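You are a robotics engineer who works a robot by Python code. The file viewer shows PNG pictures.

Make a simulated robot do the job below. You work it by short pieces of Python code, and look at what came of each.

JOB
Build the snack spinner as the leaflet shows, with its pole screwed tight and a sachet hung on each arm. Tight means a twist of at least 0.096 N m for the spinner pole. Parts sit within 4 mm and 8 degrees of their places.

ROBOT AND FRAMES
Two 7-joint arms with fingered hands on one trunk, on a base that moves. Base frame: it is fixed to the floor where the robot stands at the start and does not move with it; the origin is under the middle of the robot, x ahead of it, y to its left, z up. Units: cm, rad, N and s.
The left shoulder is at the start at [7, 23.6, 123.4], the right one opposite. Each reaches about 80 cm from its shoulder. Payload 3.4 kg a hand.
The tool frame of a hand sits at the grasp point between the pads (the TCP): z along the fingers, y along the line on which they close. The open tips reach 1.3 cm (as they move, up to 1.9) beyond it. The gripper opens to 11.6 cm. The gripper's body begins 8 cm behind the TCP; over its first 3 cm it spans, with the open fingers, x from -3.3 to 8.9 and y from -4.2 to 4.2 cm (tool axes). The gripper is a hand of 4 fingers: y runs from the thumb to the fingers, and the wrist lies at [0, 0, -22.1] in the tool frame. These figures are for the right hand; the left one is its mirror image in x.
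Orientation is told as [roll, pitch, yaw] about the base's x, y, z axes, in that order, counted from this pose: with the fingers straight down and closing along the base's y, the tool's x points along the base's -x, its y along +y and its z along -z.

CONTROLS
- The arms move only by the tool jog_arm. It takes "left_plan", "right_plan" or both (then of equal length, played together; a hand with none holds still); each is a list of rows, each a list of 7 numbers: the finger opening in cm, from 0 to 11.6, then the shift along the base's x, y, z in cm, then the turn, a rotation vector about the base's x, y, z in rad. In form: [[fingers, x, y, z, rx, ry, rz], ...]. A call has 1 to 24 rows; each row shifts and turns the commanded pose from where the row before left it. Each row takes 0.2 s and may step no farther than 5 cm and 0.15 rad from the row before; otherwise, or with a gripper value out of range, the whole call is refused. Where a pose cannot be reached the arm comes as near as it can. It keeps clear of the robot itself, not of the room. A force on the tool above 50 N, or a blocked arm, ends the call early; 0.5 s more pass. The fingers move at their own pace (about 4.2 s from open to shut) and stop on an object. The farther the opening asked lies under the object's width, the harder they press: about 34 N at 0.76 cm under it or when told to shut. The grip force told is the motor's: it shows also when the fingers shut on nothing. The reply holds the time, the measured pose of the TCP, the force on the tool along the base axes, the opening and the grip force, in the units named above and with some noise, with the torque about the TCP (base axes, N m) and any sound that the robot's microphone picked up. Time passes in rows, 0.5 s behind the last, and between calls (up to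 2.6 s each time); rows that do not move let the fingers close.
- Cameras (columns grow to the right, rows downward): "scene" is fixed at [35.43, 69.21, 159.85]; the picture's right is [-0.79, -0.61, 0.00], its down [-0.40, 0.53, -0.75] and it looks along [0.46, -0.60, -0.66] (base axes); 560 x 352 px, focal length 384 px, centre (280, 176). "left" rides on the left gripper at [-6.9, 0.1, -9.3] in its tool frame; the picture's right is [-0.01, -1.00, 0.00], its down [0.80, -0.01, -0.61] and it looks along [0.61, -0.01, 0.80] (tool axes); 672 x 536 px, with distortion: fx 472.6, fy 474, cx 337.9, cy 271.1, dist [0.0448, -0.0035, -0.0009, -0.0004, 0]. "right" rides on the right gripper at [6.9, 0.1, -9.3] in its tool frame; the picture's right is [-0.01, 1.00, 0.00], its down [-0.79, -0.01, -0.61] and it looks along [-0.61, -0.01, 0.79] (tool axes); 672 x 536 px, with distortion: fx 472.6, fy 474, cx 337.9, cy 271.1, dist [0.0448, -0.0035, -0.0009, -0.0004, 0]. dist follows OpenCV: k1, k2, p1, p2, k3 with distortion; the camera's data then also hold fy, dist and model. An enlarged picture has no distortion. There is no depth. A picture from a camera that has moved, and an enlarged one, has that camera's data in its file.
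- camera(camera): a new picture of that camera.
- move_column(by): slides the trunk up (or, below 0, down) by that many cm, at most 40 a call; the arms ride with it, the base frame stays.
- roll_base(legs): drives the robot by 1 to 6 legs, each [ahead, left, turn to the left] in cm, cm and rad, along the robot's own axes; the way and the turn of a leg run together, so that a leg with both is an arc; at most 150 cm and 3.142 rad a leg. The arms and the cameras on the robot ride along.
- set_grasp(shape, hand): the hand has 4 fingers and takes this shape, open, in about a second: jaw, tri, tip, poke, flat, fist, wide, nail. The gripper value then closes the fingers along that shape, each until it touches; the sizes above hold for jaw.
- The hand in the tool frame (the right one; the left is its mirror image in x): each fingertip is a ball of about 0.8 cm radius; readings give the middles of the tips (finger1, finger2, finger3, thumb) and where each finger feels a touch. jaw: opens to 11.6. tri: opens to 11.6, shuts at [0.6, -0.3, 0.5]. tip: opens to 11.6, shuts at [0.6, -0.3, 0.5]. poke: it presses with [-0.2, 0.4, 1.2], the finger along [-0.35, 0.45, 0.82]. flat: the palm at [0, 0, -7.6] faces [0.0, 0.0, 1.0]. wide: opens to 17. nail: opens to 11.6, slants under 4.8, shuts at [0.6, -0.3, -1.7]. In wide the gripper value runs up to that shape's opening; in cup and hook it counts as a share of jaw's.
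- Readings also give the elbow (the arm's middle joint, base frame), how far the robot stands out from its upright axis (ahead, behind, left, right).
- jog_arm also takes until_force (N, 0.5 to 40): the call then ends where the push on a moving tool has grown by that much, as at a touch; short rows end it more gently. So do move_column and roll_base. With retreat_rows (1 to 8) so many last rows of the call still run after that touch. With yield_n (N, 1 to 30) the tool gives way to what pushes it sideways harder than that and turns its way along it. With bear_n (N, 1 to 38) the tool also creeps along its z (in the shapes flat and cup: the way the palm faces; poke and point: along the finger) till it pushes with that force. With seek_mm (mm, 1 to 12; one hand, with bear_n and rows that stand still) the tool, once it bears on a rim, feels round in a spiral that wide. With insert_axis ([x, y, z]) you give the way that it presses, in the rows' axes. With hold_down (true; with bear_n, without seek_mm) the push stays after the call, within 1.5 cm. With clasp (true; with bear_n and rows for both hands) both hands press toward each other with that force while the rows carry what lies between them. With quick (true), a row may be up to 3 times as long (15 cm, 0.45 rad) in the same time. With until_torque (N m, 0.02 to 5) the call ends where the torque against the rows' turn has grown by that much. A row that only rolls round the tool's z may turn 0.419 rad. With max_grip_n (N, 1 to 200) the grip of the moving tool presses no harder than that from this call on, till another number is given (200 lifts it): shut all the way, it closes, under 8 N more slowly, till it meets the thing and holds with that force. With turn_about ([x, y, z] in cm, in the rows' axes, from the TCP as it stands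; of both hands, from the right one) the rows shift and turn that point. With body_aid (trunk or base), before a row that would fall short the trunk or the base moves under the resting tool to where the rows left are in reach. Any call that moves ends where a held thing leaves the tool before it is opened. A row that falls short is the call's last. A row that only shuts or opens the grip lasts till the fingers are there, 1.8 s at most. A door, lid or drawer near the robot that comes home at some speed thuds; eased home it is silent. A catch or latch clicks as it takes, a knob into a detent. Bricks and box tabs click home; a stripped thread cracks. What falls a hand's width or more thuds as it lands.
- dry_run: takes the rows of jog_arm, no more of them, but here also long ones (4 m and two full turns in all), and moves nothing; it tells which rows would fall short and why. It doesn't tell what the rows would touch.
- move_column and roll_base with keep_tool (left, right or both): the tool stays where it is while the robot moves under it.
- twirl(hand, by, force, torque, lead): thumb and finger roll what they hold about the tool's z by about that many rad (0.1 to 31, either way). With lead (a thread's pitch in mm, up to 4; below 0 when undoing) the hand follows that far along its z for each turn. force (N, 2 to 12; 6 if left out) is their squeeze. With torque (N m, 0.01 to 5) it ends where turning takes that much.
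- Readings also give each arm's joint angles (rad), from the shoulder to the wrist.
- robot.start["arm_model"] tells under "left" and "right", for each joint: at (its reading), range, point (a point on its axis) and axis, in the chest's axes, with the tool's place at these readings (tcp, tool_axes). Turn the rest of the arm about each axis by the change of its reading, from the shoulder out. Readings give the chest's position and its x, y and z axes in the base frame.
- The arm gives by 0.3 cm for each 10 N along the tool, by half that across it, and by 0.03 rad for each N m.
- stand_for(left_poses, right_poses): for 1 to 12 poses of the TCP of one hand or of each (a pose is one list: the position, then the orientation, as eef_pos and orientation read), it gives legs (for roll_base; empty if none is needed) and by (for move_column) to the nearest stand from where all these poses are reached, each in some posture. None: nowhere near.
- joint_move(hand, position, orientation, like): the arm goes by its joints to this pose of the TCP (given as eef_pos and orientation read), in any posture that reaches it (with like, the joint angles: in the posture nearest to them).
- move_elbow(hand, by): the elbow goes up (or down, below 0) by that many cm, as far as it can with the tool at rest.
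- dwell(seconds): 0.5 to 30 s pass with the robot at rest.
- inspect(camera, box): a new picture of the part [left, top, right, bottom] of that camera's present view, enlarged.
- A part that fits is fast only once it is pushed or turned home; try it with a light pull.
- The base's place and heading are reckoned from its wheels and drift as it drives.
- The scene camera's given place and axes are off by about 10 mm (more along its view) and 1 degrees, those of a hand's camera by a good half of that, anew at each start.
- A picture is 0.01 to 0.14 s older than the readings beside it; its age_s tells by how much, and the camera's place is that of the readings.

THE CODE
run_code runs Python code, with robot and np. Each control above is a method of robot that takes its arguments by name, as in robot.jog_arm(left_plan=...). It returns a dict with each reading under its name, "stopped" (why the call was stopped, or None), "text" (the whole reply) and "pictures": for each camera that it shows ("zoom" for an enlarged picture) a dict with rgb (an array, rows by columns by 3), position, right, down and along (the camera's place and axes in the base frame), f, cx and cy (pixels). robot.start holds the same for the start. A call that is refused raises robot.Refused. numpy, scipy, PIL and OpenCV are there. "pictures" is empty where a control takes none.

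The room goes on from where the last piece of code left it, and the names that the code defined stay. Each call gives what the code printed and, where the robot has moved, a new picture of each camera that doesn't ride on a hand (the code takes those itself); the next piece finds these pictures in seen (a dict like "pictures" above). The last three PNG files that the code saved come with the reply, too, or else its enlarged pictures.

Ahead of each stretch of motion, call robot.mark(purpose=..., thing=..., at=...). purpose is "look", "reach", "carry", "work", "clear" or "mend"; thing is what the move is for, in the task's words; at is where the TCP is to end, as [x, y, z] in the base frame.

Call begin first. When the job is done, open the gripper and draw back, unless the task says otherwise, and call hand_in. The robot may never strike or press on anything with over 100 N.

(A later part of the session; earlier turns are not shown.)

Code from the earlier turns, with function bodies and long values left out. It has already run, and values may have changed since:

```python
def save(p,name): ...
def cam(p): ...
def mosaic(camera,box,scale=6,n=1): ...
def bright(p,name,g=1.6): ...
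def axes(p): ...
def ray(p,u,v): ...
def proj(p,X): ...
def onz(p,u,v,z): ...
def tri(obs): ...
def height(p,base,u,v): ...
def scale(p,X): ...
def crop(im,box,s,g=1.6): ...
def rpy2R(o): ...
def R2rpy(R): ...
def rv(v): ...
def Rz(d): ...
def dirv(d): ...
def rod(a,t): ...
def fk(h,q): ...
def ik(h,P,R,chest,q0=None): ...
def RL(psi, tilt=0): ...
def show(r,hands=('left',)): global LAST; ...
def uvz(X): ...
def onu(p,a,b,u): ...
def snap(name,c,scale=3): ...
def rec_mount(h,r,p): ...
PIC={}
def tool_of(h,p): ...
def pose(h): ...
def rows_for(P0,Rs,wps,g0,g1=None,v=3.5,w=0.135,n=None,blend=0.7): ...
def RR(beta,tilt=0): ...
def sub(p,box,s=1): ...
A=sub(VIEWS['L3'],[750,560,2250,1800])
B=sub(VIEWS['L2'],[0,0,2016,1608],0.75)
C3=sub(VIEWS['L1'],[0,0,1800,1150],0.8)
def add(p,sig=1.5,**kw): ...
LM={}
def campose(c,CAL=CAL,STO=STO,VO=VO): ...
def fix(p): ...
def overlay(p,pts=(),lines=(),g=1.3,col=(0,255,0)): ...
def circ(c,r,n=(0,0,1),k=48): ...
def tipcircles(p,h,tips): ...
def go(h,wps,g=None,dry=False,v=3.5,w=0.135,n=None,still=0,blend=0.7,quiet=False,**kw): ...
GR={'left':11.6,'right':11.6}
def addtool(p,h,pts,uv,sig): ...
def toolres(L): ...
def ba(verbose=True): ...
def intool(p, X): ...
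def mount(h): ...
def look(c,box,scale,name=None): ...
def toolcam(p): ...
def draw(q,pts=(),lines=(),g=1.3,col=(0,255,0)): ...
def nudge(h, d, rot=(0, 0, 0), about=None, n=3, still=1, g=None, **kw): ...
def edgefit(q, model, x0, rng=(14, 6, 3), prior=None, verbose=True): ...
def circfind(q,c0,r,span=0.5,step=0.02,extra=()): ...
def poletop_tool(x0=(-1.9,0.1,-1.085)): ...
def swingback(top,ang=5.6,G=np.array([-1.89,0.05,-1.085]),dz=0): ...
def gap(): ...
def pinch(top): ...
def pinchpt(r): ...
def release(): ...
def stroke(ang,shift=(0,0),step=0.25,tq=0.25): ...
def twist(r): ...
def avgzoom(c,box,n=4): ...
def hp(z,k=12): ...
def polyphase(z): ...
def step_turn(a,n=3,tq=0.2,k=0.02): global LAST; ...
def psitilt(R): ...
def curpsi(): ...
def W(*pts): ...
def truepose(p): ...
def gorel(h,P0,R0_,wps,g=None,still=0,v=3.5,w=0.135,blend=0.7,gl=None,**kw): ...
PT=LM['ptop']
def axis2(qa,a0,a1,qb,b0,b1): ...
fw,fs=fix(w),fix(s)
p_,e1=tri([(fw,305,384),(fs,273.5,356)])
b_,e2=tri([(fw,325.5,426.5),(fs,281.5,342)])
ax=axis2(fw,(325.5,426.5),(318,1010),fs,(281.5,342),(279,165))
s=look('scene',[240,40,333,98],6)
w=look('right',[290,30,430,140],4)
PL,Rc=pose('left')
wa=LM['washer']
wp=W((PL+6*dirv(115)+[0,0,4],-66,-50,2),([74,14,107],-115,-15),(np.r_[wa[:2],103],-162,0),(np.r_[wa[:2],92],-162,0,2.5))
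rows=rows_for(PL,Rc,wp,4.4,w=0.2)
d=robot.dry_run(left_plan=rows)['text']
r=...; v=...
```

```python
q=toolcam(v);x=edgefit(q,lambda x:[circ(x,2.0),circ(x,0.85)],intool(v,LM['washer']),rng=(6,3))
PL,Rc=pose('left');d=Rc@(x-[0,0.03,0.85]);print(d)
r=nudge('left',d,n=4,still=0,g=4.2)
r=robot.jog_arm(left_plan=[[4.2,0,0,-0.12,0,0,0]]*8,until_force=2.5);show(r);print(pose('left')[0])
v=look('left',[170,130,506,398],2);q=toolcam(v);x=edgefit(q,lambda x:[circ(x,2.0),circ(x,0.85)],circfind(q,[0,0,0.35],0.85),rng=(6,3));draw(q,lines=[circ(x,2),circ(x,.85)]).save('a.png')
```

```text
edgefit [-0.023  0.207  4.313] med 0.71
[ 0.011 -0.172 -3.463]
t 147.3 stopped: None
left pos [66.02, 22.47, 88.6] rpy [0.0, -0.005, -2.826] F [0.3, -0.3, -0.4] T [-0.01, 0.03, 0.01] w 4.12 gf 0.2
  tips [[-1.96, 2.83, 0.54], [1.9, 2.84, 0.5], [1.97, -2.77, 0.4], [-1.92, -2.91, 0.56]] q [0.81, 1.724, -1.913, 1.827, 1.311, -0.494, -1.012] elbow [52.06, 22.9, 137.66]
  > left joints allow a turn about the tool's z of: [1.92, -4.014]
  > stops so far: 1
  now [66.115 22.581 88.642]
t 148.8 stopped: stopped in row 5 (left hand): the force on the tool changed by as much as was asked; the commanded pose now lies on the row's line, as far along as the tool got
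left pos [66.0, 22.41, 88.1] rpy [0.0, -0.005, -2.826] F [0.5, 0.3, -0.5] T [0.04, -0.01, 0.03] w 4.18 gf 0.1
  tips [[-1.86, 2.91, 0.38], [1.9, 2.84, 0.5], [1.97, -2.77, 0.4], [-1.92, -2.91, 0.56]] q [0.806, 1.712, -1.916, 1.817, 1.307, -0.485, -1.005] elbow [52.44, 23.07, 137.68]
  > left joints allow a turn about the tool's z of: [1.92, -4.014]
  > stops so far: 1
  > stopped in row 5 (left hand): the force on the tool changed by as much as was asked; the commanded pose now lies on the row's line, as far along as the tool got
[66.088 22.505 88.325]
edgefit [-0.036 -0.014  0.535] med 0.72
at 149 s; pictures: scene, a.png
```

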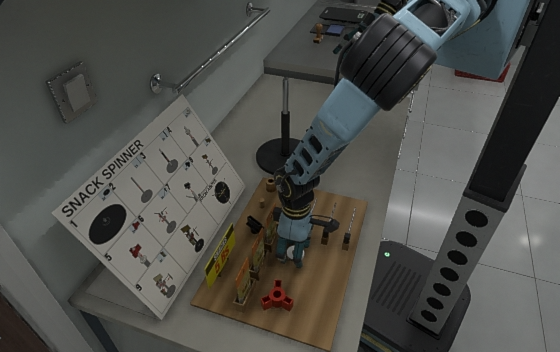

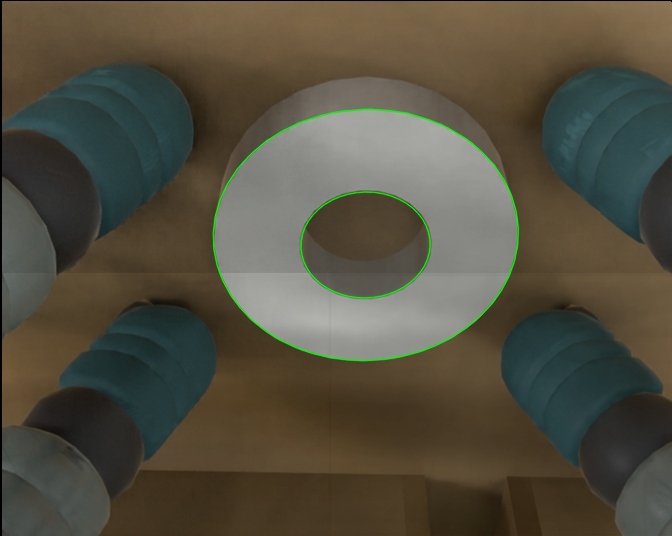

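```python
r=robot.jog_arm(left_plan=[[4.2,0,0,-0.08,0,0,0],[0,0,0,0,0,0,0],[0,0,0,0,0,0,0]],bear_n=2.5,max_grip_n=16);GR['left']=0;show(r)
PT=LM['ptop']
robot.mark(purpose='carry',thing='washer',at=[PT[0],PT[1],105])
r=robot.jog_arm(left_plan=[[0,0,0,a,0,0,0] for a in (0.5,0.8,1.2,1.5)]);show(r);pose('left')
v=look('left',[170,130,506,398],2);q=toolcam(v);x=edgefit(q,lambda x:[circ(x[:3],2.0,(x[3],x[4],1)),circ(x[:3],0.86,(x[3],x[4],1))],np.r_[circfind(q,[0,0,0.45],0.86),0,0],rng=(6,3));draw(q,lines=[circ(x[:3],2),circ(x[:3],.86)]).save('a.png')
```

```text
t 151.3 stopped: None
left pos [65.97, 22.42, 88.41] rpy [-0.001, -0.007, -2.826] F [-1.2, 0.9, 6.8] T [-0.05, 0.14, -0.02] w 1.89 gf 15.8
  tips [[-1.87, 1.31, 0.22], [1.84, 1.66, 0.33], [1.92, -1.46, 0.35], [-1.96, -0.96, 0.09]] q [0.806, 1.716, -1.913, 1.819, 1.312, -0.494, -1.012] elbow [52.07, 22.81, 137.38]
  > left_mean force: [-0.64, 0.07, 7.26]
  > left_touch: [[-1.53, 1.19, 0.83], [1.3, 1.42, 0.49], [1.46, -1.24, 0.44], [-1.6, -0.95, 0.91]]
  > right_mean force: [0.15, -0.17, 0.02]
  > left joints allow a turn about the tool's z of: [1.92, -4.014]
  > stops so far: 1
t 152.5 stopped: None
left pos [66.02, 22.36, 92.15] rpy [-0.001, -0.005, -2.826] F [-0.6, -0.6, -0.7] T [-0.02, -0.03, -0.04] w 1.58 gf 11.1
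  tips [[-1.75, 1.28, 0.25], [1.9, 1.72, 0.35], [1.92, -1.46, 0.35], [-2.0, -0.91, 0.19]] q [0.817, 1.847, -1.84, 1.937, 1.34, -0.576, -1.061] elbow [49.75, 22.48, 140.4]
  > left_touch: [[-1.42, 1.3, 1.13], [1.45, 1.42, 0.35], [1.42, -1.08, 0.44], [-1.51, -0.98, 1.08]]
  > left joints allow a turn about the tool's z of: [1.92, -4.014]
  > stops so far: 1
edgefit [0.105 0.114 0.659 0.176 0.005] med 0.29
at 153 s; pictures: scene, a.png
```

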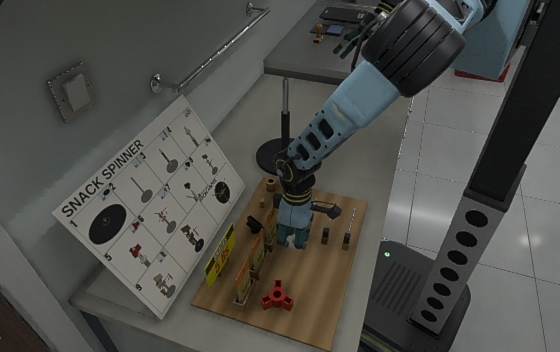

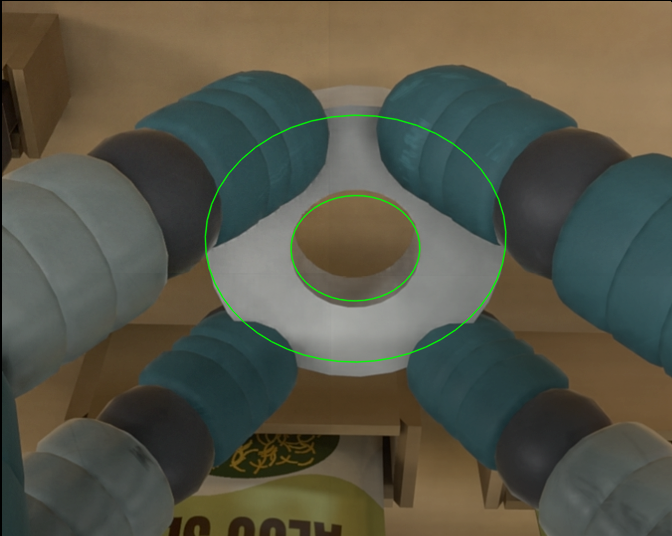

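```python
def fitwasher(x0):
    z=avgzoom('left',[250,150,450,330],2);q=toolcam(z)
    def model(x):
        n=(x[3],x[4],1);o=circ(x[:3],2.0,n,96);i=circ(x[:3],0.865,n)
        return [i,o]
    x=edgefit(q,model,x0,rng=(22,12,6,3));draw(q,lines=model(x)).save('a.png');return x
x1=fitwasher([0.05,0.11,0.6,0.25,0])
r=robot.dwell(seconds=1.0);show(r)
x2=fitwasher(x1)
```

```text
edgefit [0.123 0.11  0.682 0.177 0.006] med 0.24
t 153.5 stopped: None
left pos [66.03, 22.39, 92.12] rpy [-0.001, -0.005, -2.826] F [-0.7, 0.4, -0.6] T [0.0, 0.0, -0.01] w 1.67 gf 11.1
  tips [[-1.75, 1.28, 0.25], [1.88, 1.67, 0.42], [1.92, -1.46, 0.35], [-2.0, -0.91, 0.19]] q [0.817, 1.845, -1.84, 1.936, 1.342, -0.576, -1.063] elbow [49.61, 22.35, 140.2]
  > left_mean force: [0.03, 0.0, -0.31]
  > left_touch: [[-1.34, 1.23, 1.08], [1.39, 1.39, 0.38], [1.4, -1.15, 0.37], [-1.52, -0.9, 1.07]]
  > right_mean force: [0.14, 0.05, -0.02]
  > stops so far: 1
edgefit [ 0.128  0.125  0.68   0.169 -0.01 ] med 0.25
at 154 s; pictures: scene, a.png
```

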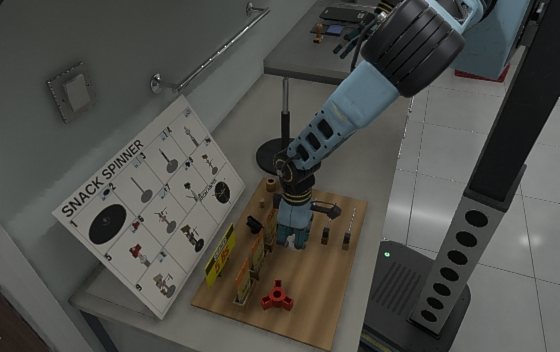

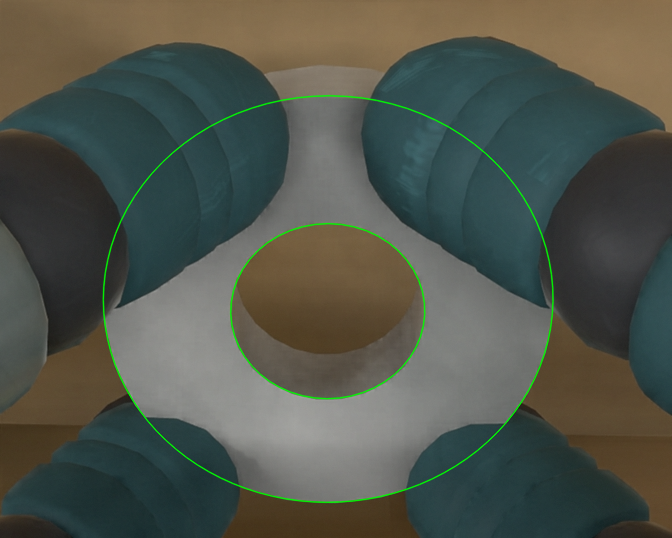

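```python
xw=(x1+x2)/2;nw=np.array([xw[3],xw[4],1]);nw/=np.linalg.norm(nw);bw=xw[:3]+nw*1.0
PL,Rc=pose('left');Rw=RL(-162,-9.9);T=PT+[0,0,0.7]-Rw@bw
wp=[(PL+[0,0,11],Rc,2),(T+[-6,7,1.5],Rw,2.5),(T+[0,0,1.0],Rw,2),(T,Rw,0.8)]
robot.mark(purpose='carry',thing='washer',at=(T-[0,0,9.5]).tolist())
r=go('left',wp,blend=1.0)
v=avgzoom('left',[250,110,450,330],2);q=toolcam(v);draw(q,lines=[circ(xw[:3],.865,nw),circ(bw,.865,nw),circ(intool(v,PT),0.6,nw)]).save('a.png')
def side(wbox=[280,340,448,474],sbox=[240,50,333,108],lines=None,pts=()):
    global w,s
    if lines is None: lines=[[PT-[0,0,3],PT+[0,0,4]]]
    pose('right');w=look('right',wbox,4);overlay(w,pts=pts,lines=lines,g=1.6).save('b.png')
    s=look('scene',sbox,6);s=sub(s,[60,0,s['rgb'].shape[1]-60,s['rgb'].shape[0]],2);overlay(s,pts=pts,lines=lines,g=1.6).save('c.png')
side()
```

```text
t 160.5 stopped: None
left pos [89.53, -6.14, 114.37] rpy [0.001, -0.176, -2.831] F [0.2, -0.2, -0.1] T [0.02, -0.02, -0.02] w 1.74 gf 10.9
  tips [[-1.75, 1.28, 0.25], [1.84, 1.76, 0.22], [1.91, -1.43, 0.32], [-2.0, -0.91, 0.19]] q [1.154, 0.934, -1.107, 1.859, 1.532, -1.817, -0.37] elbow [71.09, 15.61, 131.19]
  > left_touch: [[-1.49, 1.33, 1.1], [1.46, 1.41, 0.32], [1.36, -1.07, 0.34], [-1.47, -0.97, 1.09]]
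  > left joints allow a turn about the tool's z of: [2.618, -3.316]
  > stops so far: 1
  now [ 89.634  -6.026 114.339] err [-0.045  0.028 -0.024] [-0.     0.003 -0.004]
at 160 s; pictures: scene, a.png, b.png, c.png
```

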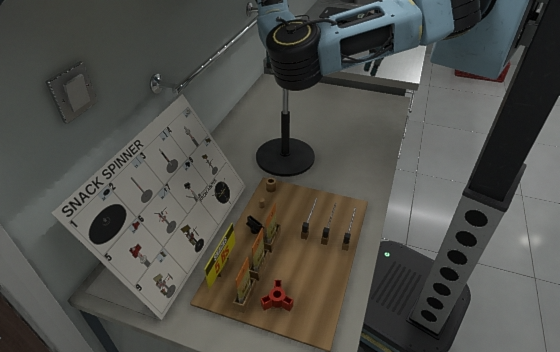

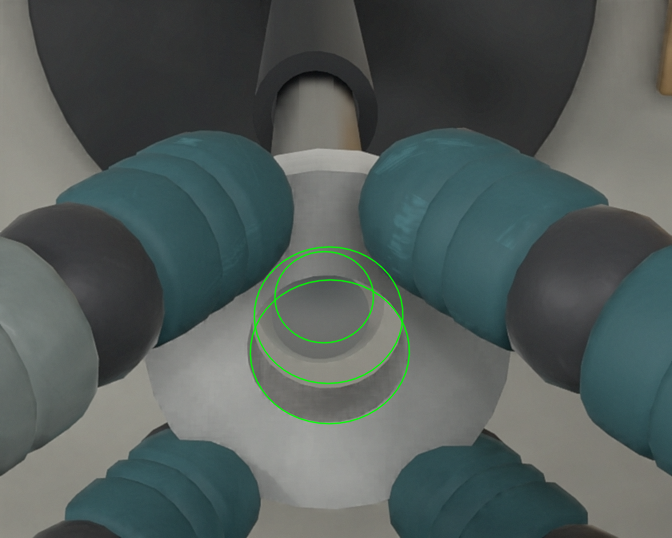

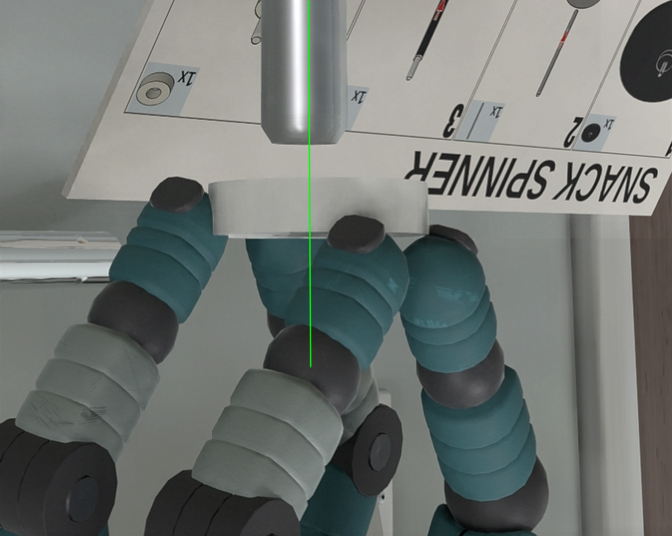

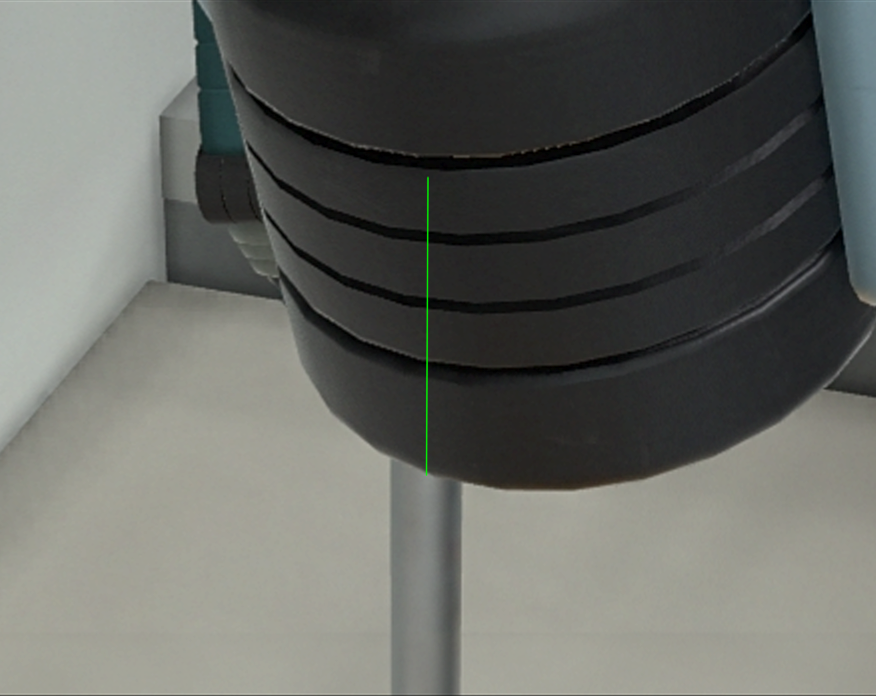

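```python
r=robot.jog_arm(left_plan=[[0,0.14,0.015,-0.1,0,0,0]]*2+[[0,0,0,-0.25,0,0,0]]*4+[[0,0,0,-0.45,0,0,0]]*2+[[0,0,0,-0.5,0,0,0]]*15+[[0,0,0,-0.3,0,0,0]],until_force=4);show(r);print(pose('left')[0])
pose('right');w=look('right',[250,170,480,440],3);bright(w,'b.png',1.6);bright(PIC['left'],'a.png',1.3)
```

```text
t 165.7 stopped: None
left pos [89.88, -6.25, 104.39] rpy [0.001, -0.176, -2.831] F [-0.2, 0.5, 0.2] T [0.02, 0.0, 0.01] w 1.74 gf 11.0
  tips [[-1.75, 1.28, 0.25], [1.84, 1.76, 0.22], [1.91, -1.43, 0.32], [-1.84, -0.97, 0.22]] q [0.993, 0.901, -1.192, 1.766, 1.37, -1.625, -0.45] elbow [70.21, 15.26, 127.7]
  > left_touch: [[-1.31, 1.25, 1.04], [1.29, 1.33, 0.35], [1.46, -1.14, 0.39], [-1.5, -0.91, 1.11]]
  > left joints allow a turn about the tool's z of: [2.443, -3.491]
  > stops so far: 1
[ 89.817  -5.994 104.383]
at 166 s; pictures: scene, b.png, a.png
```

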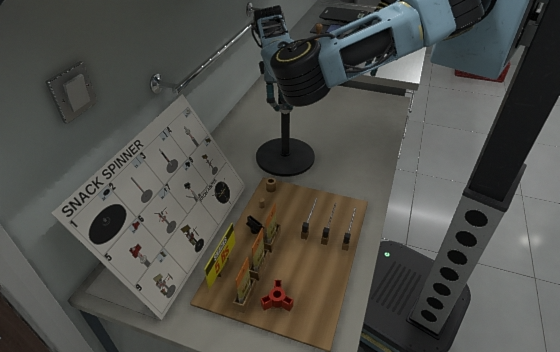

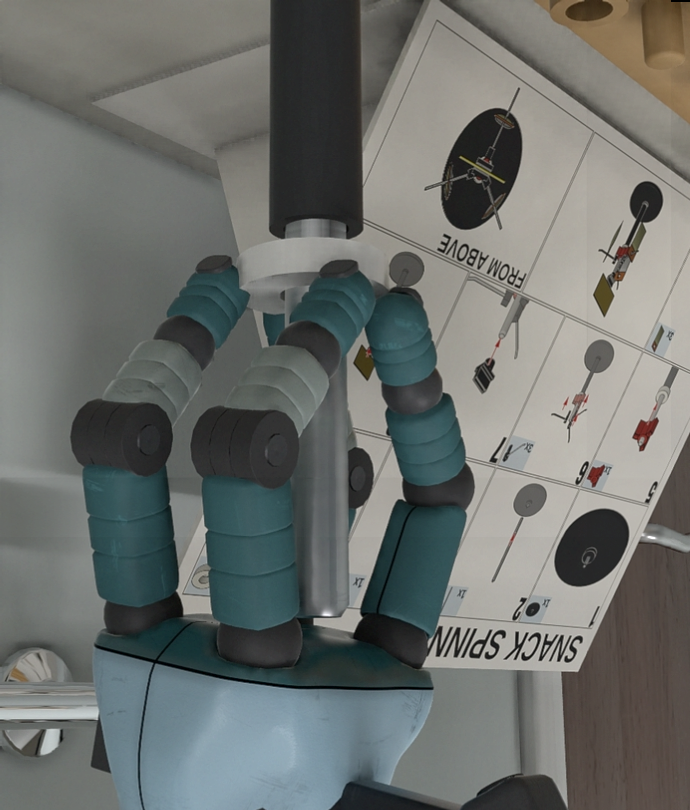

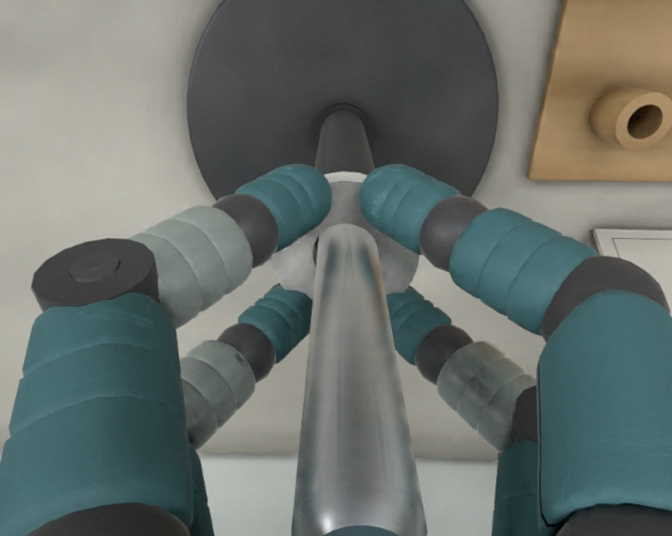

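```python
robot.mark(purpose='clear',thing='washer',at=[PT[0],PT[1],116])
r=robot.jog_arm(left_plan=[[4.8,0,0,0,0,0,0]]);GR['left']=4.8;show(r);PL,Rc=pose('left')
hb=LM['hub'];Rh=RL(-145);Th=np.r_[hb[:2],88.75]-Rh@[0,0.85,0]
robot.mark(purpose='reach',thing='hub',at=Th.tolist())
wp=W((PL+[0,0,12],-162,-9.9,2.2),([72,20,112],-152,-3),(Th+[0,0,14],-145,0),(Th+[0,0,4.5],-145,0,2.5))
r=go('left',wp,g=4.8)
v=look('left',[0,0,672,536],2);overlay(v,pts=list(LM.values())).save('a.png')
side([280,170,448,400],[240,60,333,180],lines=[[PT-[0,0,24],PT]])
```

```text
t 167.0 stopped: None
left pos [89.93, -6.26, 104.36] rpy [0.001, -0.176, -2.831] F [0.3, 0.4, -0.6] T [-0.01, 0.01, 0.03] w 4.77 gf 0.0
  tips [[-1.89, 3.13, 0.47], [1.86, 3.18, 0.6], [1.88, -3.15, 0.37], [-1.88, -3.23, 0.51]] q [0.993, 0.901, -1.192, 1.768, 1.37, -1.625, -0.45] elbow [70.21, 15.26, 127.7]
  > left_mean force: [-0.4, 0.26, 0.07]
  > right_mean force: [0.23, 0.0, 0.04]
  > left joints allow a turn about the tool's z of: [2.443, -3.491]
  > stops so far: 1
t 174.2 stopped: None
left pos [61.97, 34.89, 93.33] rpy [0.0, 0.004, -2.533] F [0.7, -0.9, 0.0] T [0.01, -0.01, 0.03] w 4.81 gf 0.0
  tips [[-1.89, 3.13, 0.47], [1.86, 3.18, 0.6], [1.88, -3.15, 0.37], [-1.88, -3.23, 0.51]] q [1.079, 1.902, -2.063, 1.527, 1.892, -0.634, -1.538] elbow [47.46, 22.15, 139.52]
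  > left joints allow a turn about the tool's z of: [1.396, -4.712]
  > stops so far: 1
  now [62.055 34.833 93.301] err [ 0.236 -0.103  0.051] [ 0.003 -0.002  0.   ]
at 174 s; pictures: scene, a.png, b.png, c.png
```

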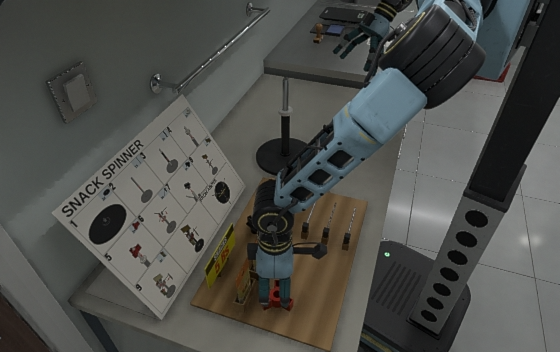

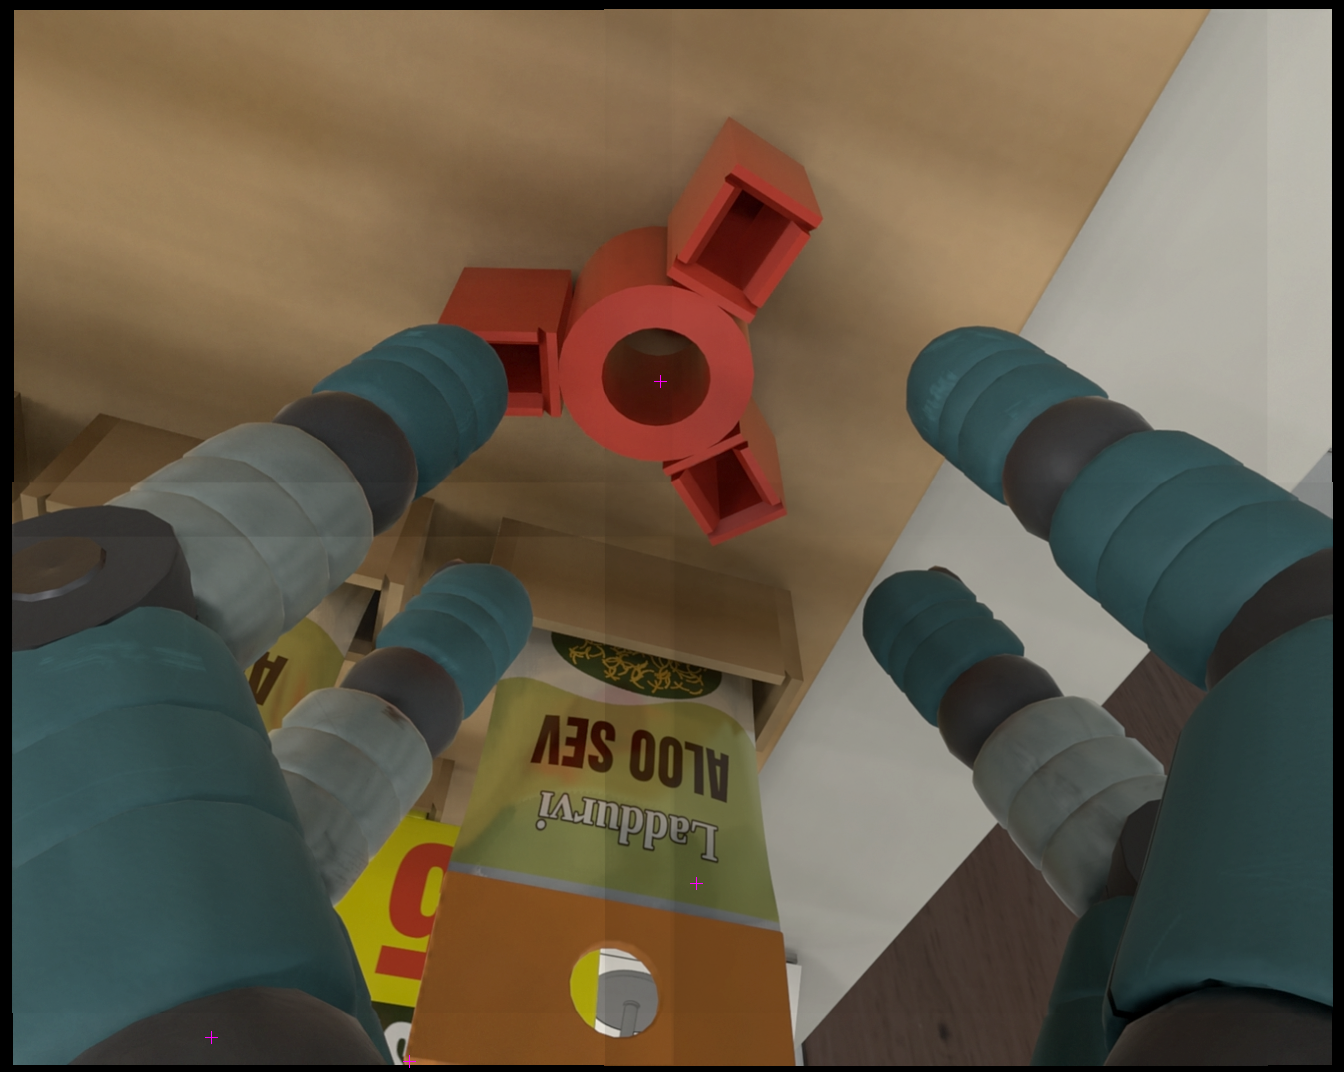

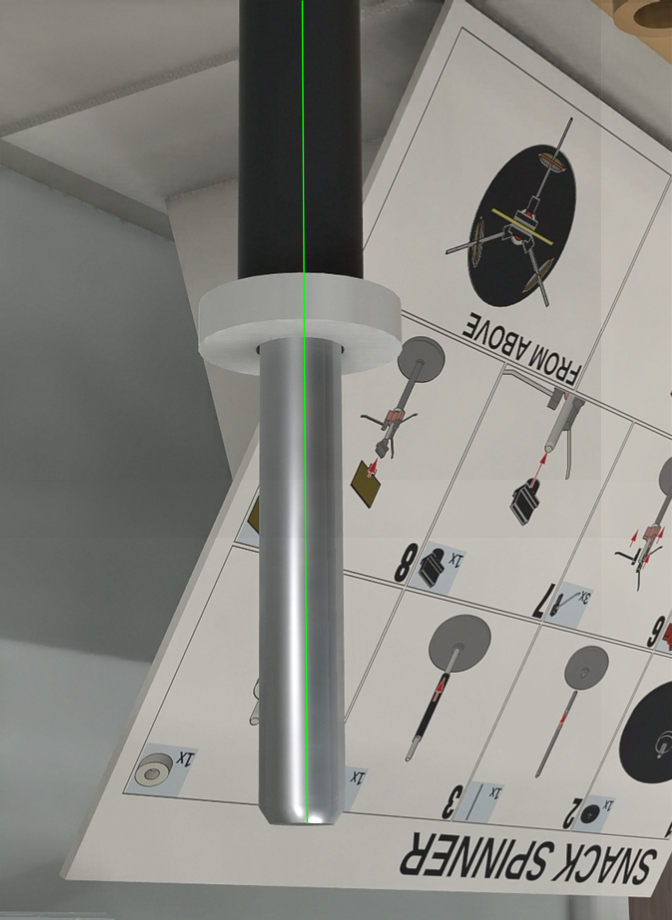

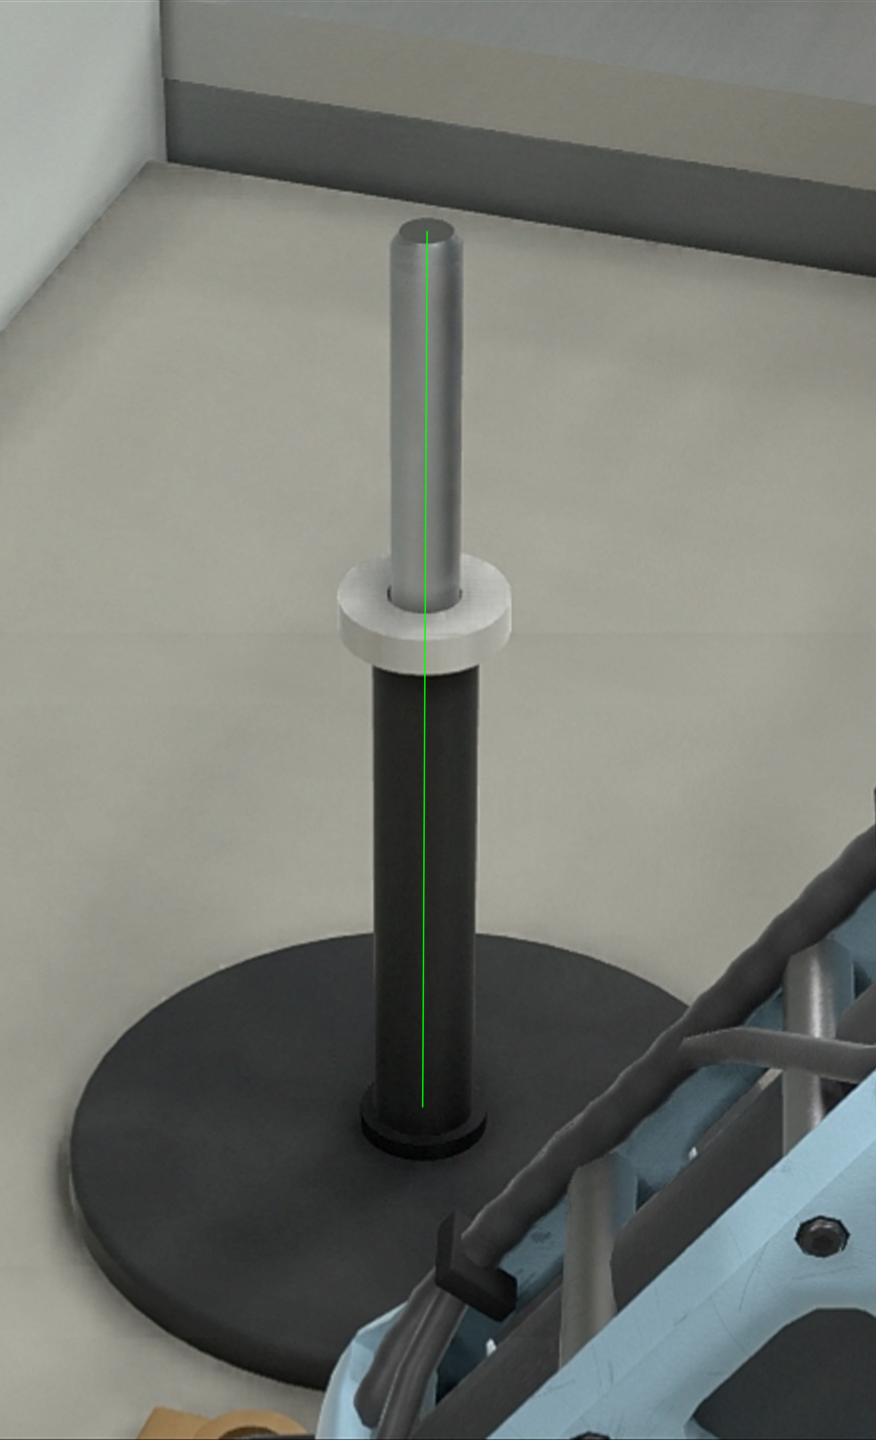

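```python
q=toolcam(v);h0=intool(v,LM['hub']);print(h0)
x=edgefit(q,lambda x:[circ([x[0],x[1],h0[2]],x[2]),circ([x[0],x[1],h0[2]],x[3])],[h0[0]-0.08,h0[1]+0.06,1.55,0.865],rng=(6,3));hc=np.r_[x[:2],h0[2]]
for lab,pts,a0_ in [('A',[(737,166),(822,218),(667,266),(753,318),(742,188),(797,222),(690,266),(748,300)],210),('B',[(712,543),(787,514),(664,464),(738,425),(723,527),(764,505)],-30),('C',[(556,332),(561,414)],90)]:
    print(lab,[ (Rz(-a0_)@(onz(q,*p,h0[2])-hc))[:2].round(2).tolist() for p in pts])
print('height',height(q,onz(q,737,166,h0[2]),729,117))
z=avgzoom('left',[280,50,448,184],2);bright(z,'a.png',2)
HUBV=v
```

```text
[-0.149  0.635  3.845]
edgefit [-0.194  0.7    1.543  0.859] med 0.05
A [[3.39, -0.64], [3.4, 0.78], [1.67, -0.76], [1.63, 0.77], [3.17, -0.42], [3.17, 0.51], [1.84, -0.47], [1.84, 0.55]]
B [[3.33, 0.77], [3.42, -0.68], [1.46, 0.69], [1.4, -0.75], [3.12, 0.43], [3.05, -0.41]]
C [[1.53, 0.77], [1.54, -0.66]]
height [-3.45  -0.442  6.584]
at 174 s; pictures: a.png
```

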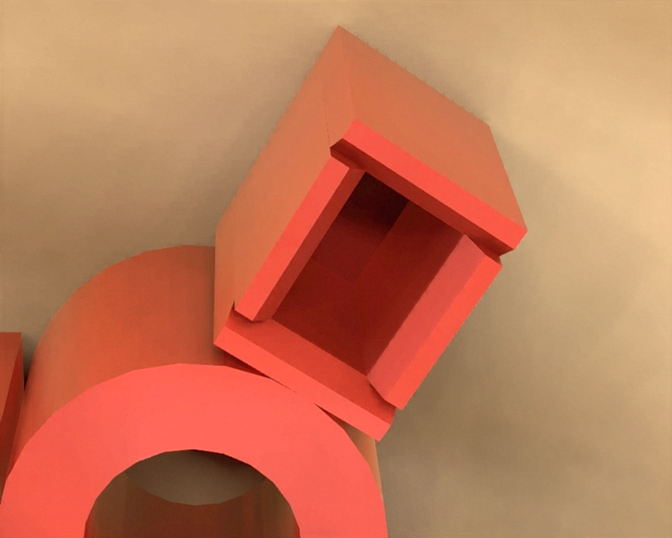

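```python
PL,Rc=pose('left')
r=nudge('left',Rc@(hc-[0,0.85,-0.75]),[0,0,-0.017],n=5,still=0,g=4.4)
def fithub(x0,tilt=False):
    u=proj(toolcam(dict(PIC['left'],cam='left')),x0[:3])[0]
    z=avgzoom('left',[u[0]-168,u[1]-134,u[0]+168,u[1]+134],1);q=toolcam(z)
    c=circfind(q,x0[:3],0.859,extra=[(0,1.543)])
    def model(x): return [circ(x[:3],0.859,(x[3],x[4],1)),circ(x[:3],1.543,(x[3],x[4],1))]
    x=edgefit(q,model,np.r_[c,0,0],rng=(8,4,3));draw(q,lines=model(x)).save('a.png');return x
x=fithub([0,0.85,-0.75])
if abs(x[0])<0.25 and abs(x[1]-0.85)<0.3:
    r=robot.jog_arm(left_plan=[[0,0,0,0,0,0,0]]*2,max_grip_n=14);GR['left']=0;show(r)
    robot.mark(purpose='carry',thing='hub',at=[PT[0],PT[1],105])
    r=robot.jog_arm(left_plan=[[0,0,0,a,0,0,0] for a in (0.5,1,1.5,1.5)]);show(r);pose('left')
    xh=fithub([0,0.85,-0.75])
```

```text
t 175.9 stopped: None
left pos [61.85, 34.9, 88.64] rpy [0.003, 0.003, -2.547] F [0.0, -0.4, 0.1] T [-0.02, 0.0, -0.01] w 4.34 gf 0.1
  tips [[-1.89, 3.01, 0.5], [1.96, 3.0, 0.49], [1.85, -2.84, 0.51], [-1.89, -2.98, 0.39]] q [1.121, 1.737, -2.267, 1.384, 2.1, -0.496, -1.676] elbow [51.22, 22.84, 136.98]
  > left joints allow a turn about the tool's z of: [1.396, -4.712]
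  > stops so far: 1
  now [61.882 34.875 88.637]
edgefit [ 0.019  0.768 -0.767 -0.    -0.002] med 0.1
t 178.5 stopped: None
left pos [61.87, 34.93, 88.62] rpy [0.002, 0.003, -2.547] F [-0.1, 1.0, 0.6] T [0.02, 0.04, -0.01] w 2.26 gf 10.1
  tips [[-1.88, 1.67, 0.35], [1.96, 0.92, 0.52], [1.9, -1.9, 0.54], [-1.85, -2.16, 0.39]] q [1.121, 1.735, -2.269, 1.382, 2.101, -0.496, -1.676] elbow [51.22, 22.84, 136.98]
  > left_mean force: [0.0, -0.12, 0.21]
  > left_touch: [[-1.5, 1.34, 0.38], [1.53, 0.53, 0.45], [2.06, -1.48, 0.46], [-2.09, -1.57, 0.36]]
  > right_mean force: [-0.07, 0.18, 0.04]
  > left joints allow a turn about the tool's z of: [1.396, -4.712]
  > stops so far: 1
t 179.9 stopped: None
left pos [61.63, 35.0, 93.21] rpy [0.0, 0.002, -2.548] F [-0.4, -1.0, 0.7] T [0.03, 0.02, -0.01] w 2.13 gf 9.8
  tips [[-1.88, 1.67, 0.35], [1.96, 0.92, 0.52], [1.9, -1.9, 0.54], [-1.85, -2.16, 0.39]] q [1.07, 1.902, -2.065, 1.524, 1.908, -0.627, -1.569] elbow [47.7, 22.26, 139.48]
  > left_touch: [[-1.53, 1.36, 0.33], [1.47, 0.57, 0.39], [2.05, -1.5, 0.5], [-2.11, -1.58, 0.38]]
  > left joints allow a turn about the tool's z of: [1.396, -5.061]
  > stops so far: 1
edgefit [-0.176  0.559 -0.846  0.008 -0.004] med 0.13
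at 180 s; pictures: scene, a.png
```

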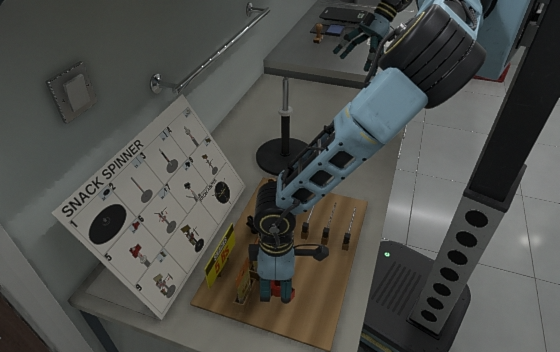

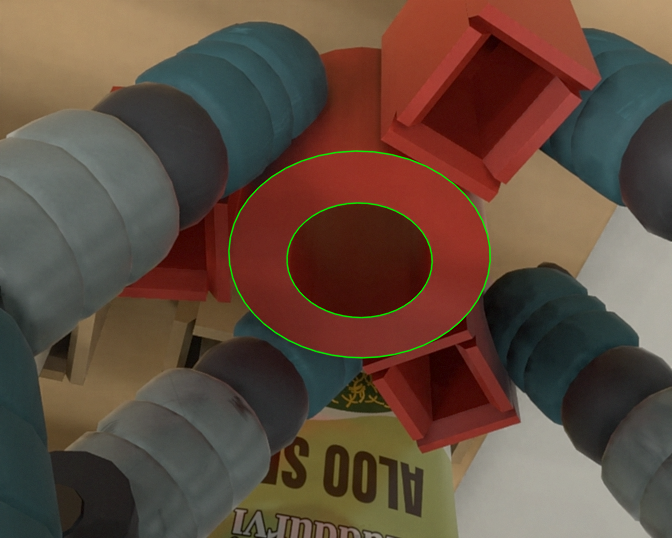

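```python
PL,Rc=pose('left');bh=xh[:3]+[0,0,2.72];Rh=RL(-145);BIAS=np.array([0.13,-0.03,0]);T=PT+BIAS+[0,0,0.7]-Rh@bh
wp=[(PL+[0,0,10],Rc,3),(T+[-6,8,2],Rh),(T+[0,0,1.2],Rh,2.5),(T,Rh,0.8)]
r=go('left',wp,blend=0.9)
v=avgzoom('left',[200,30,500,300],1);q=toolcam(v);draw(q,lines=[circ(xh[:3],.859),circ(xh[:3]+[0,0,2.72+0.7+9],2.0),circ(xh[:3]+[0,0,2.72+0.7+24],1.6)]).save('a.png')
side()
```

```text
t 185.9 stopped: None
left pos [89.69, -5.65, 114.53] rpy [-0.003, 0.003, -2.528] F [-0.6, -0.1, -0.8] T [0.0, 0.0, -0.01] w 2.14 gf 10.0
  tips [[-1.8, 1.82, 0.43], [1.96, 0.92, 0.52], [1.89, -1.87, 0.43], [-1.9, -2.06, 0.35]] q [1.08, 0.984, -1.031, 2.021, 1.375, -1.792, -0.01] elbow [69.74, 16.73, 130.93]
  > left_touch: [[-1.51, 1.38, 0.42], [1.46, 0.54, 0.51], [2.11, -1.48, 0.36], [-2.2, -1.64, 0.43]]
  > left joints allow a turn about the tool's z of: [2.967, -2.967]
  > stops so far: 1
  now [ 89.642  -5.497 114.559] err [-0.031  0.136  0.015] [0.007 0.    0.001]
at 186 s; pictures: scene, a.png, b.png, c.png
```

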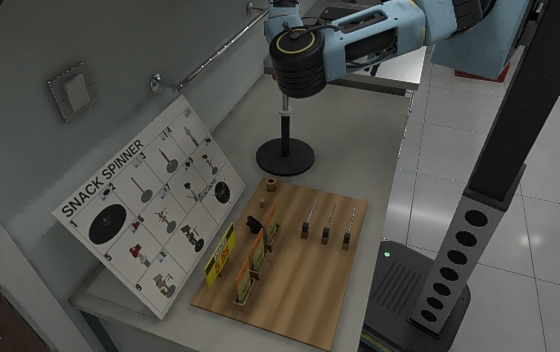

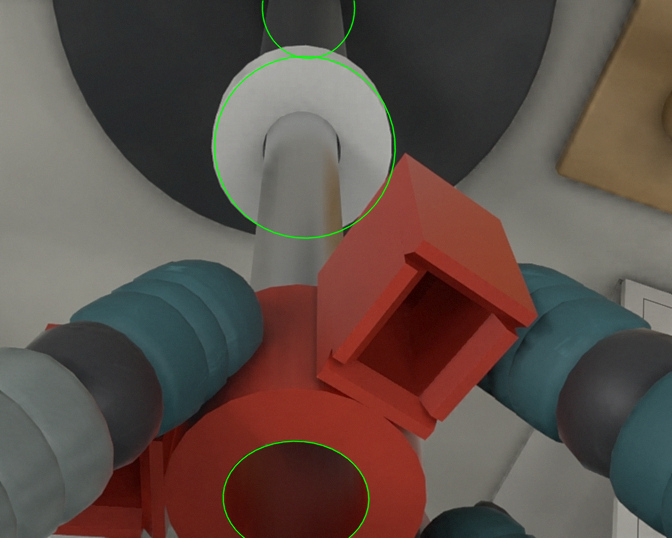

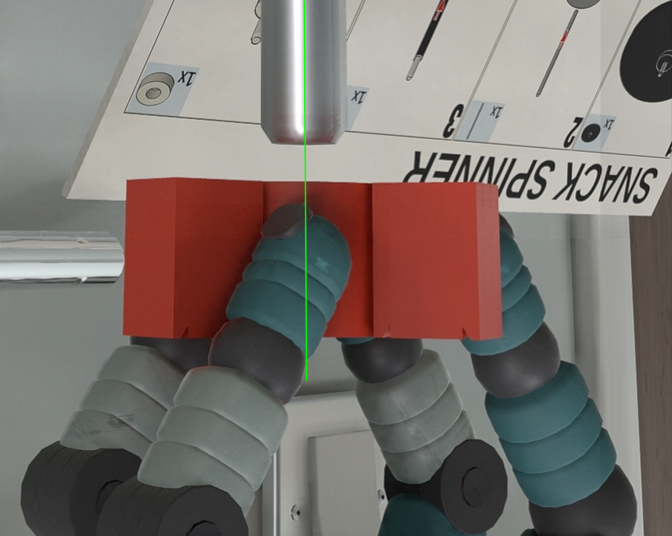

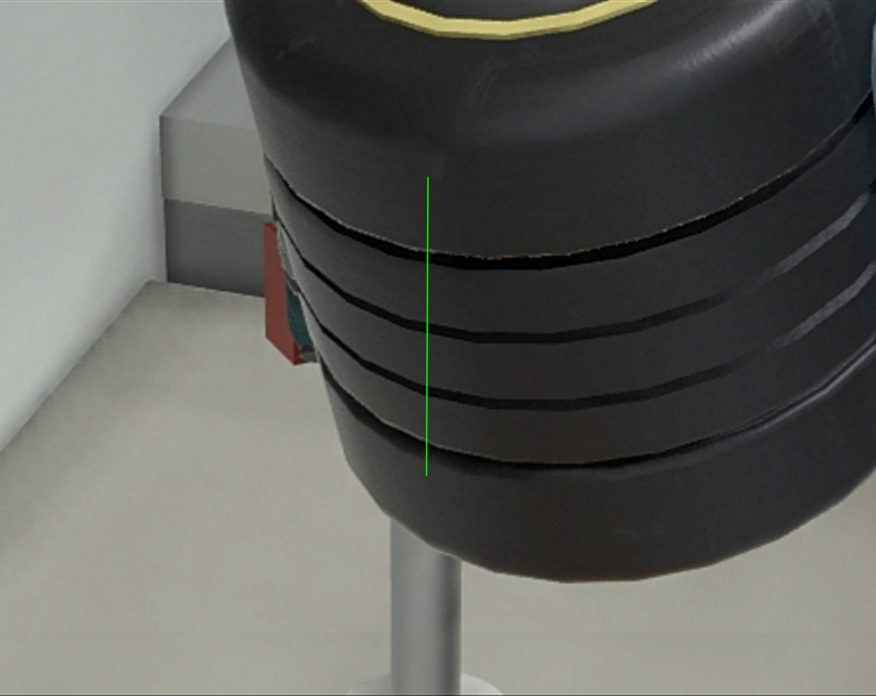

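```python
d=0.06*dirv(-55)
r=robot.jog_arm(left_plan=[[0,d[0],d[1],-0.25,0,0,0]]+[[0,0,0,-0.3,0,0,0]]*3+[[0,0,0,-0.5,0,0,0]]*16+[[0,0,0,-0.25,0,0,0]]*2+[[0,0,0,-0.15,0,0,0]]*2,until_force=4);show(r);print(pose('left')[0])
pose('right');w=look('right',[250,170,480,440],3);bright(w,'b.png',1.6);bright(PIC['left'],'a.png',1.3)
```

```text
t 191.3 stopped: None
left pos [89.51, -5.81, 104.73] rpy [-0.003, 0.003, -2.528] F [0.0, 0.9, 0.7] T [-0.07, 0.03, 0.02] w 2.21 gf 9.4
  tips [[-1.8, 1.82, 0.43], [1.96, 0.92, 0.52], [1.89, -1.91, 0.49], [-1.9, -2.06, 0.35]] q [0.908, 0.967, -1.136, 1.953, 1.185, -1.585, -0.052] elbow [68.35, 16.45, 127.43]
  > left_touch: [[-1.48, 1.38, 0.45], [1.53, 0.64, 0.5], [2.13, -1.49, 0.5], [-2.21, -1.58, 0.42]]
  > left joints allow a turn about the tool's z of: [2.967, -3.142]
  > stops so far: 1
[ 89.62   -5.717 104.669]
at 191 s; pictures: scene, b.png, a.png
```

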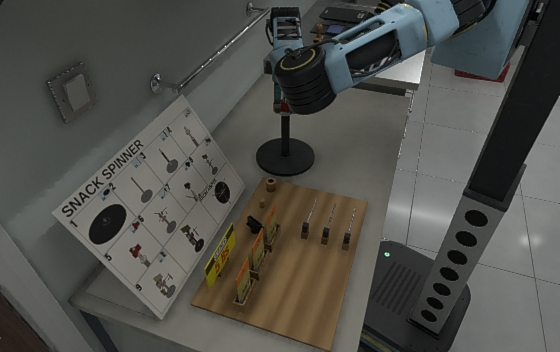

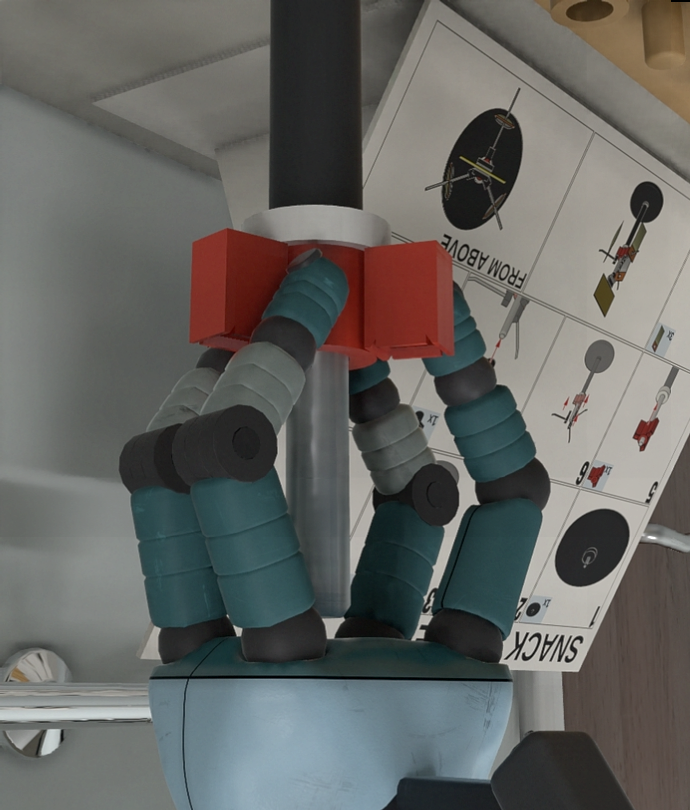

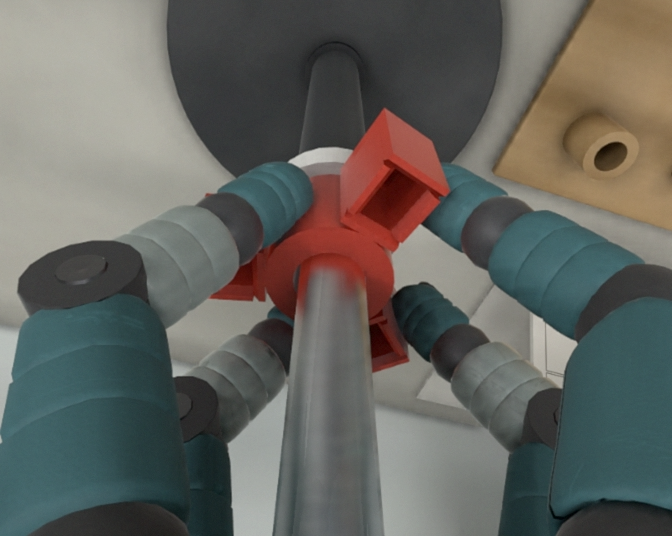

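```python
for i,(ra,ba_,rc,bc,rb,bb) in enumerate([((878,517),(1024,283),(766,469),(998,395),(835,342),(926,152)),((1044,576),(1197,354),(828,607),(1046,541),(946,388),(1046,211)),((1199,632),(1366,420),(883,733),(1093,672),(1052,431),(1158,265))]):
    ro=tri([(fix(A),*ra),(fix(C3),*rc),(fix(B),*rb)])[0];be=tri([(fix(A),*ba_),(fix(C3),*bc),(fix(B),*bb)])[0];h=LM['a%d'%(i+1)];t=LM['t%d'%(i+1)]
    an=np.degrees(np.arctan2(*(t-h)[1::-1]));print(h,an,[(Rz(-an)@(p-h)).round(2).tolist() for p in (ro,be,t)])
robot.mark(purpose='clear',thing='hub',at=[PT[0],PT[1],116])
r=robot.jog_arm(left_plan=[[4.4,0,0,0,0,0,0]]);GR['left']=4.4;show(r);PL,Rc=pose('left')
FAR=np.array([1.89,0.0,0.45]);Ra=RL(-72.8);Ta=LM['a1']+[0,0,-0.9]-Ra@FAR
robot.mark(purpose='reach',thing='first arm',at=Ta.tolist())
wp=W((PL+[0,0,11.5],-145,0,2.2),([74,10,108],-95,0),(Ta+[0,0,9],-72.8,0),(Ta+[0,0,3.5],-72.8,0,2.5))
r=gorel('left',PL,Rc,wp,g=2.6,gl=(4.4,7))
v=look('left',[0,0,672,536],2);overlay(v,pts=list(LM.values())).save('a.png')
def hubmodel(c,al,h=2.72):
    out=[circ(c,1.543)]
    for k in range(3):
        R=Rz(al+120*k)
        out.append([c+R@p for p in np.array([[1.58,-.72,0],[3.4,-.72,0],[3.4,.72,0],[1.58,.72,0],[1.58,-.72,0]])])
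        out.append([c+R@p for p in np.array([[3.4,-.72,0],[3.4,-.72,-h],[3.4,.72,-h],[3.4,.72,0]])])
    return out
HC=np.r_[PT[:2],105.68]
side([280,210,448,344],[240,70,333,128],lines=hubmodel(HC,185))
```

```text
[67.376 16.437 90.935] -72.80748711951651 [[0.81, -0.05, -0.83], [8.44, 0.09, -0.74], [9.93, 0.0, -0.61]]
[62.647 14.909 90.93 ] -72.8371352052048 [[0.78, -0.05, -0.76], [8.3, 0.06, -0.85], [9.88, 0.0, -0.54]]
[57.886 13.435 90.935] -72.7102748385651 [[0.74, -0.12, -0.85], [8.35, 0.06, -0.77], [9.88, -0.0, -0.52]]
t 192.5 stopped: None
left pos [89.52, -5.83, 104.7] rpy [-0.003, 0.003, -2.528] F [-1.4, -0.5, 0.0] T [0.0, 0.02, 0.0] w 4.48 gf 0.1
  tips [[-1.91, 3.03, 0.48], [1.8, 3.11, 0.42], [1.92, -2.97, 0.52], [-1.94, -3.03, 0.51]] q [0.908, 0.967, -1.136, 1.953, 1.185, -1.585, -0.051] elbow [68.35, 16.45, 127.43]
  > left_mean force: [0.09, -0.05, 0.8]
  > right_mean force: [-0.04, -0.09, -0.01]
  > left joints allow a turn about the tool's z of: [2.967, -3.142]
  > stops so far: 1
t 197.0 stopped: None
left pos [67.94, 14.6, 94.01] rpy [0.002, 0.005, -1.275] F [-0.1, 0.2, 0.1] T [0.0, 0.0, -0.04] w 2.45 gf 0.0
  tips [[-1.98, 2.14, 0.49], [1.86, 2.11, 0.53], [1.86, -2.11, 0.5], [-1.86, -2.11, 0.43]] q [0.607, 1.819, -1.595, 2.185, 1.059, -0.682, 0.915] elbow [51.96, 22.54, 140.84]
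  > left joints allow a turn about the tool's z of: [4.014, -2.094]
  > stops so far: 1
  now [67.973 14.685 93.902] err [ 0.038  0.054 -0.083] [ 0.007  0.002 -0.003]
at 197 s; pictures: scene, a.png, b.png, c.png
```

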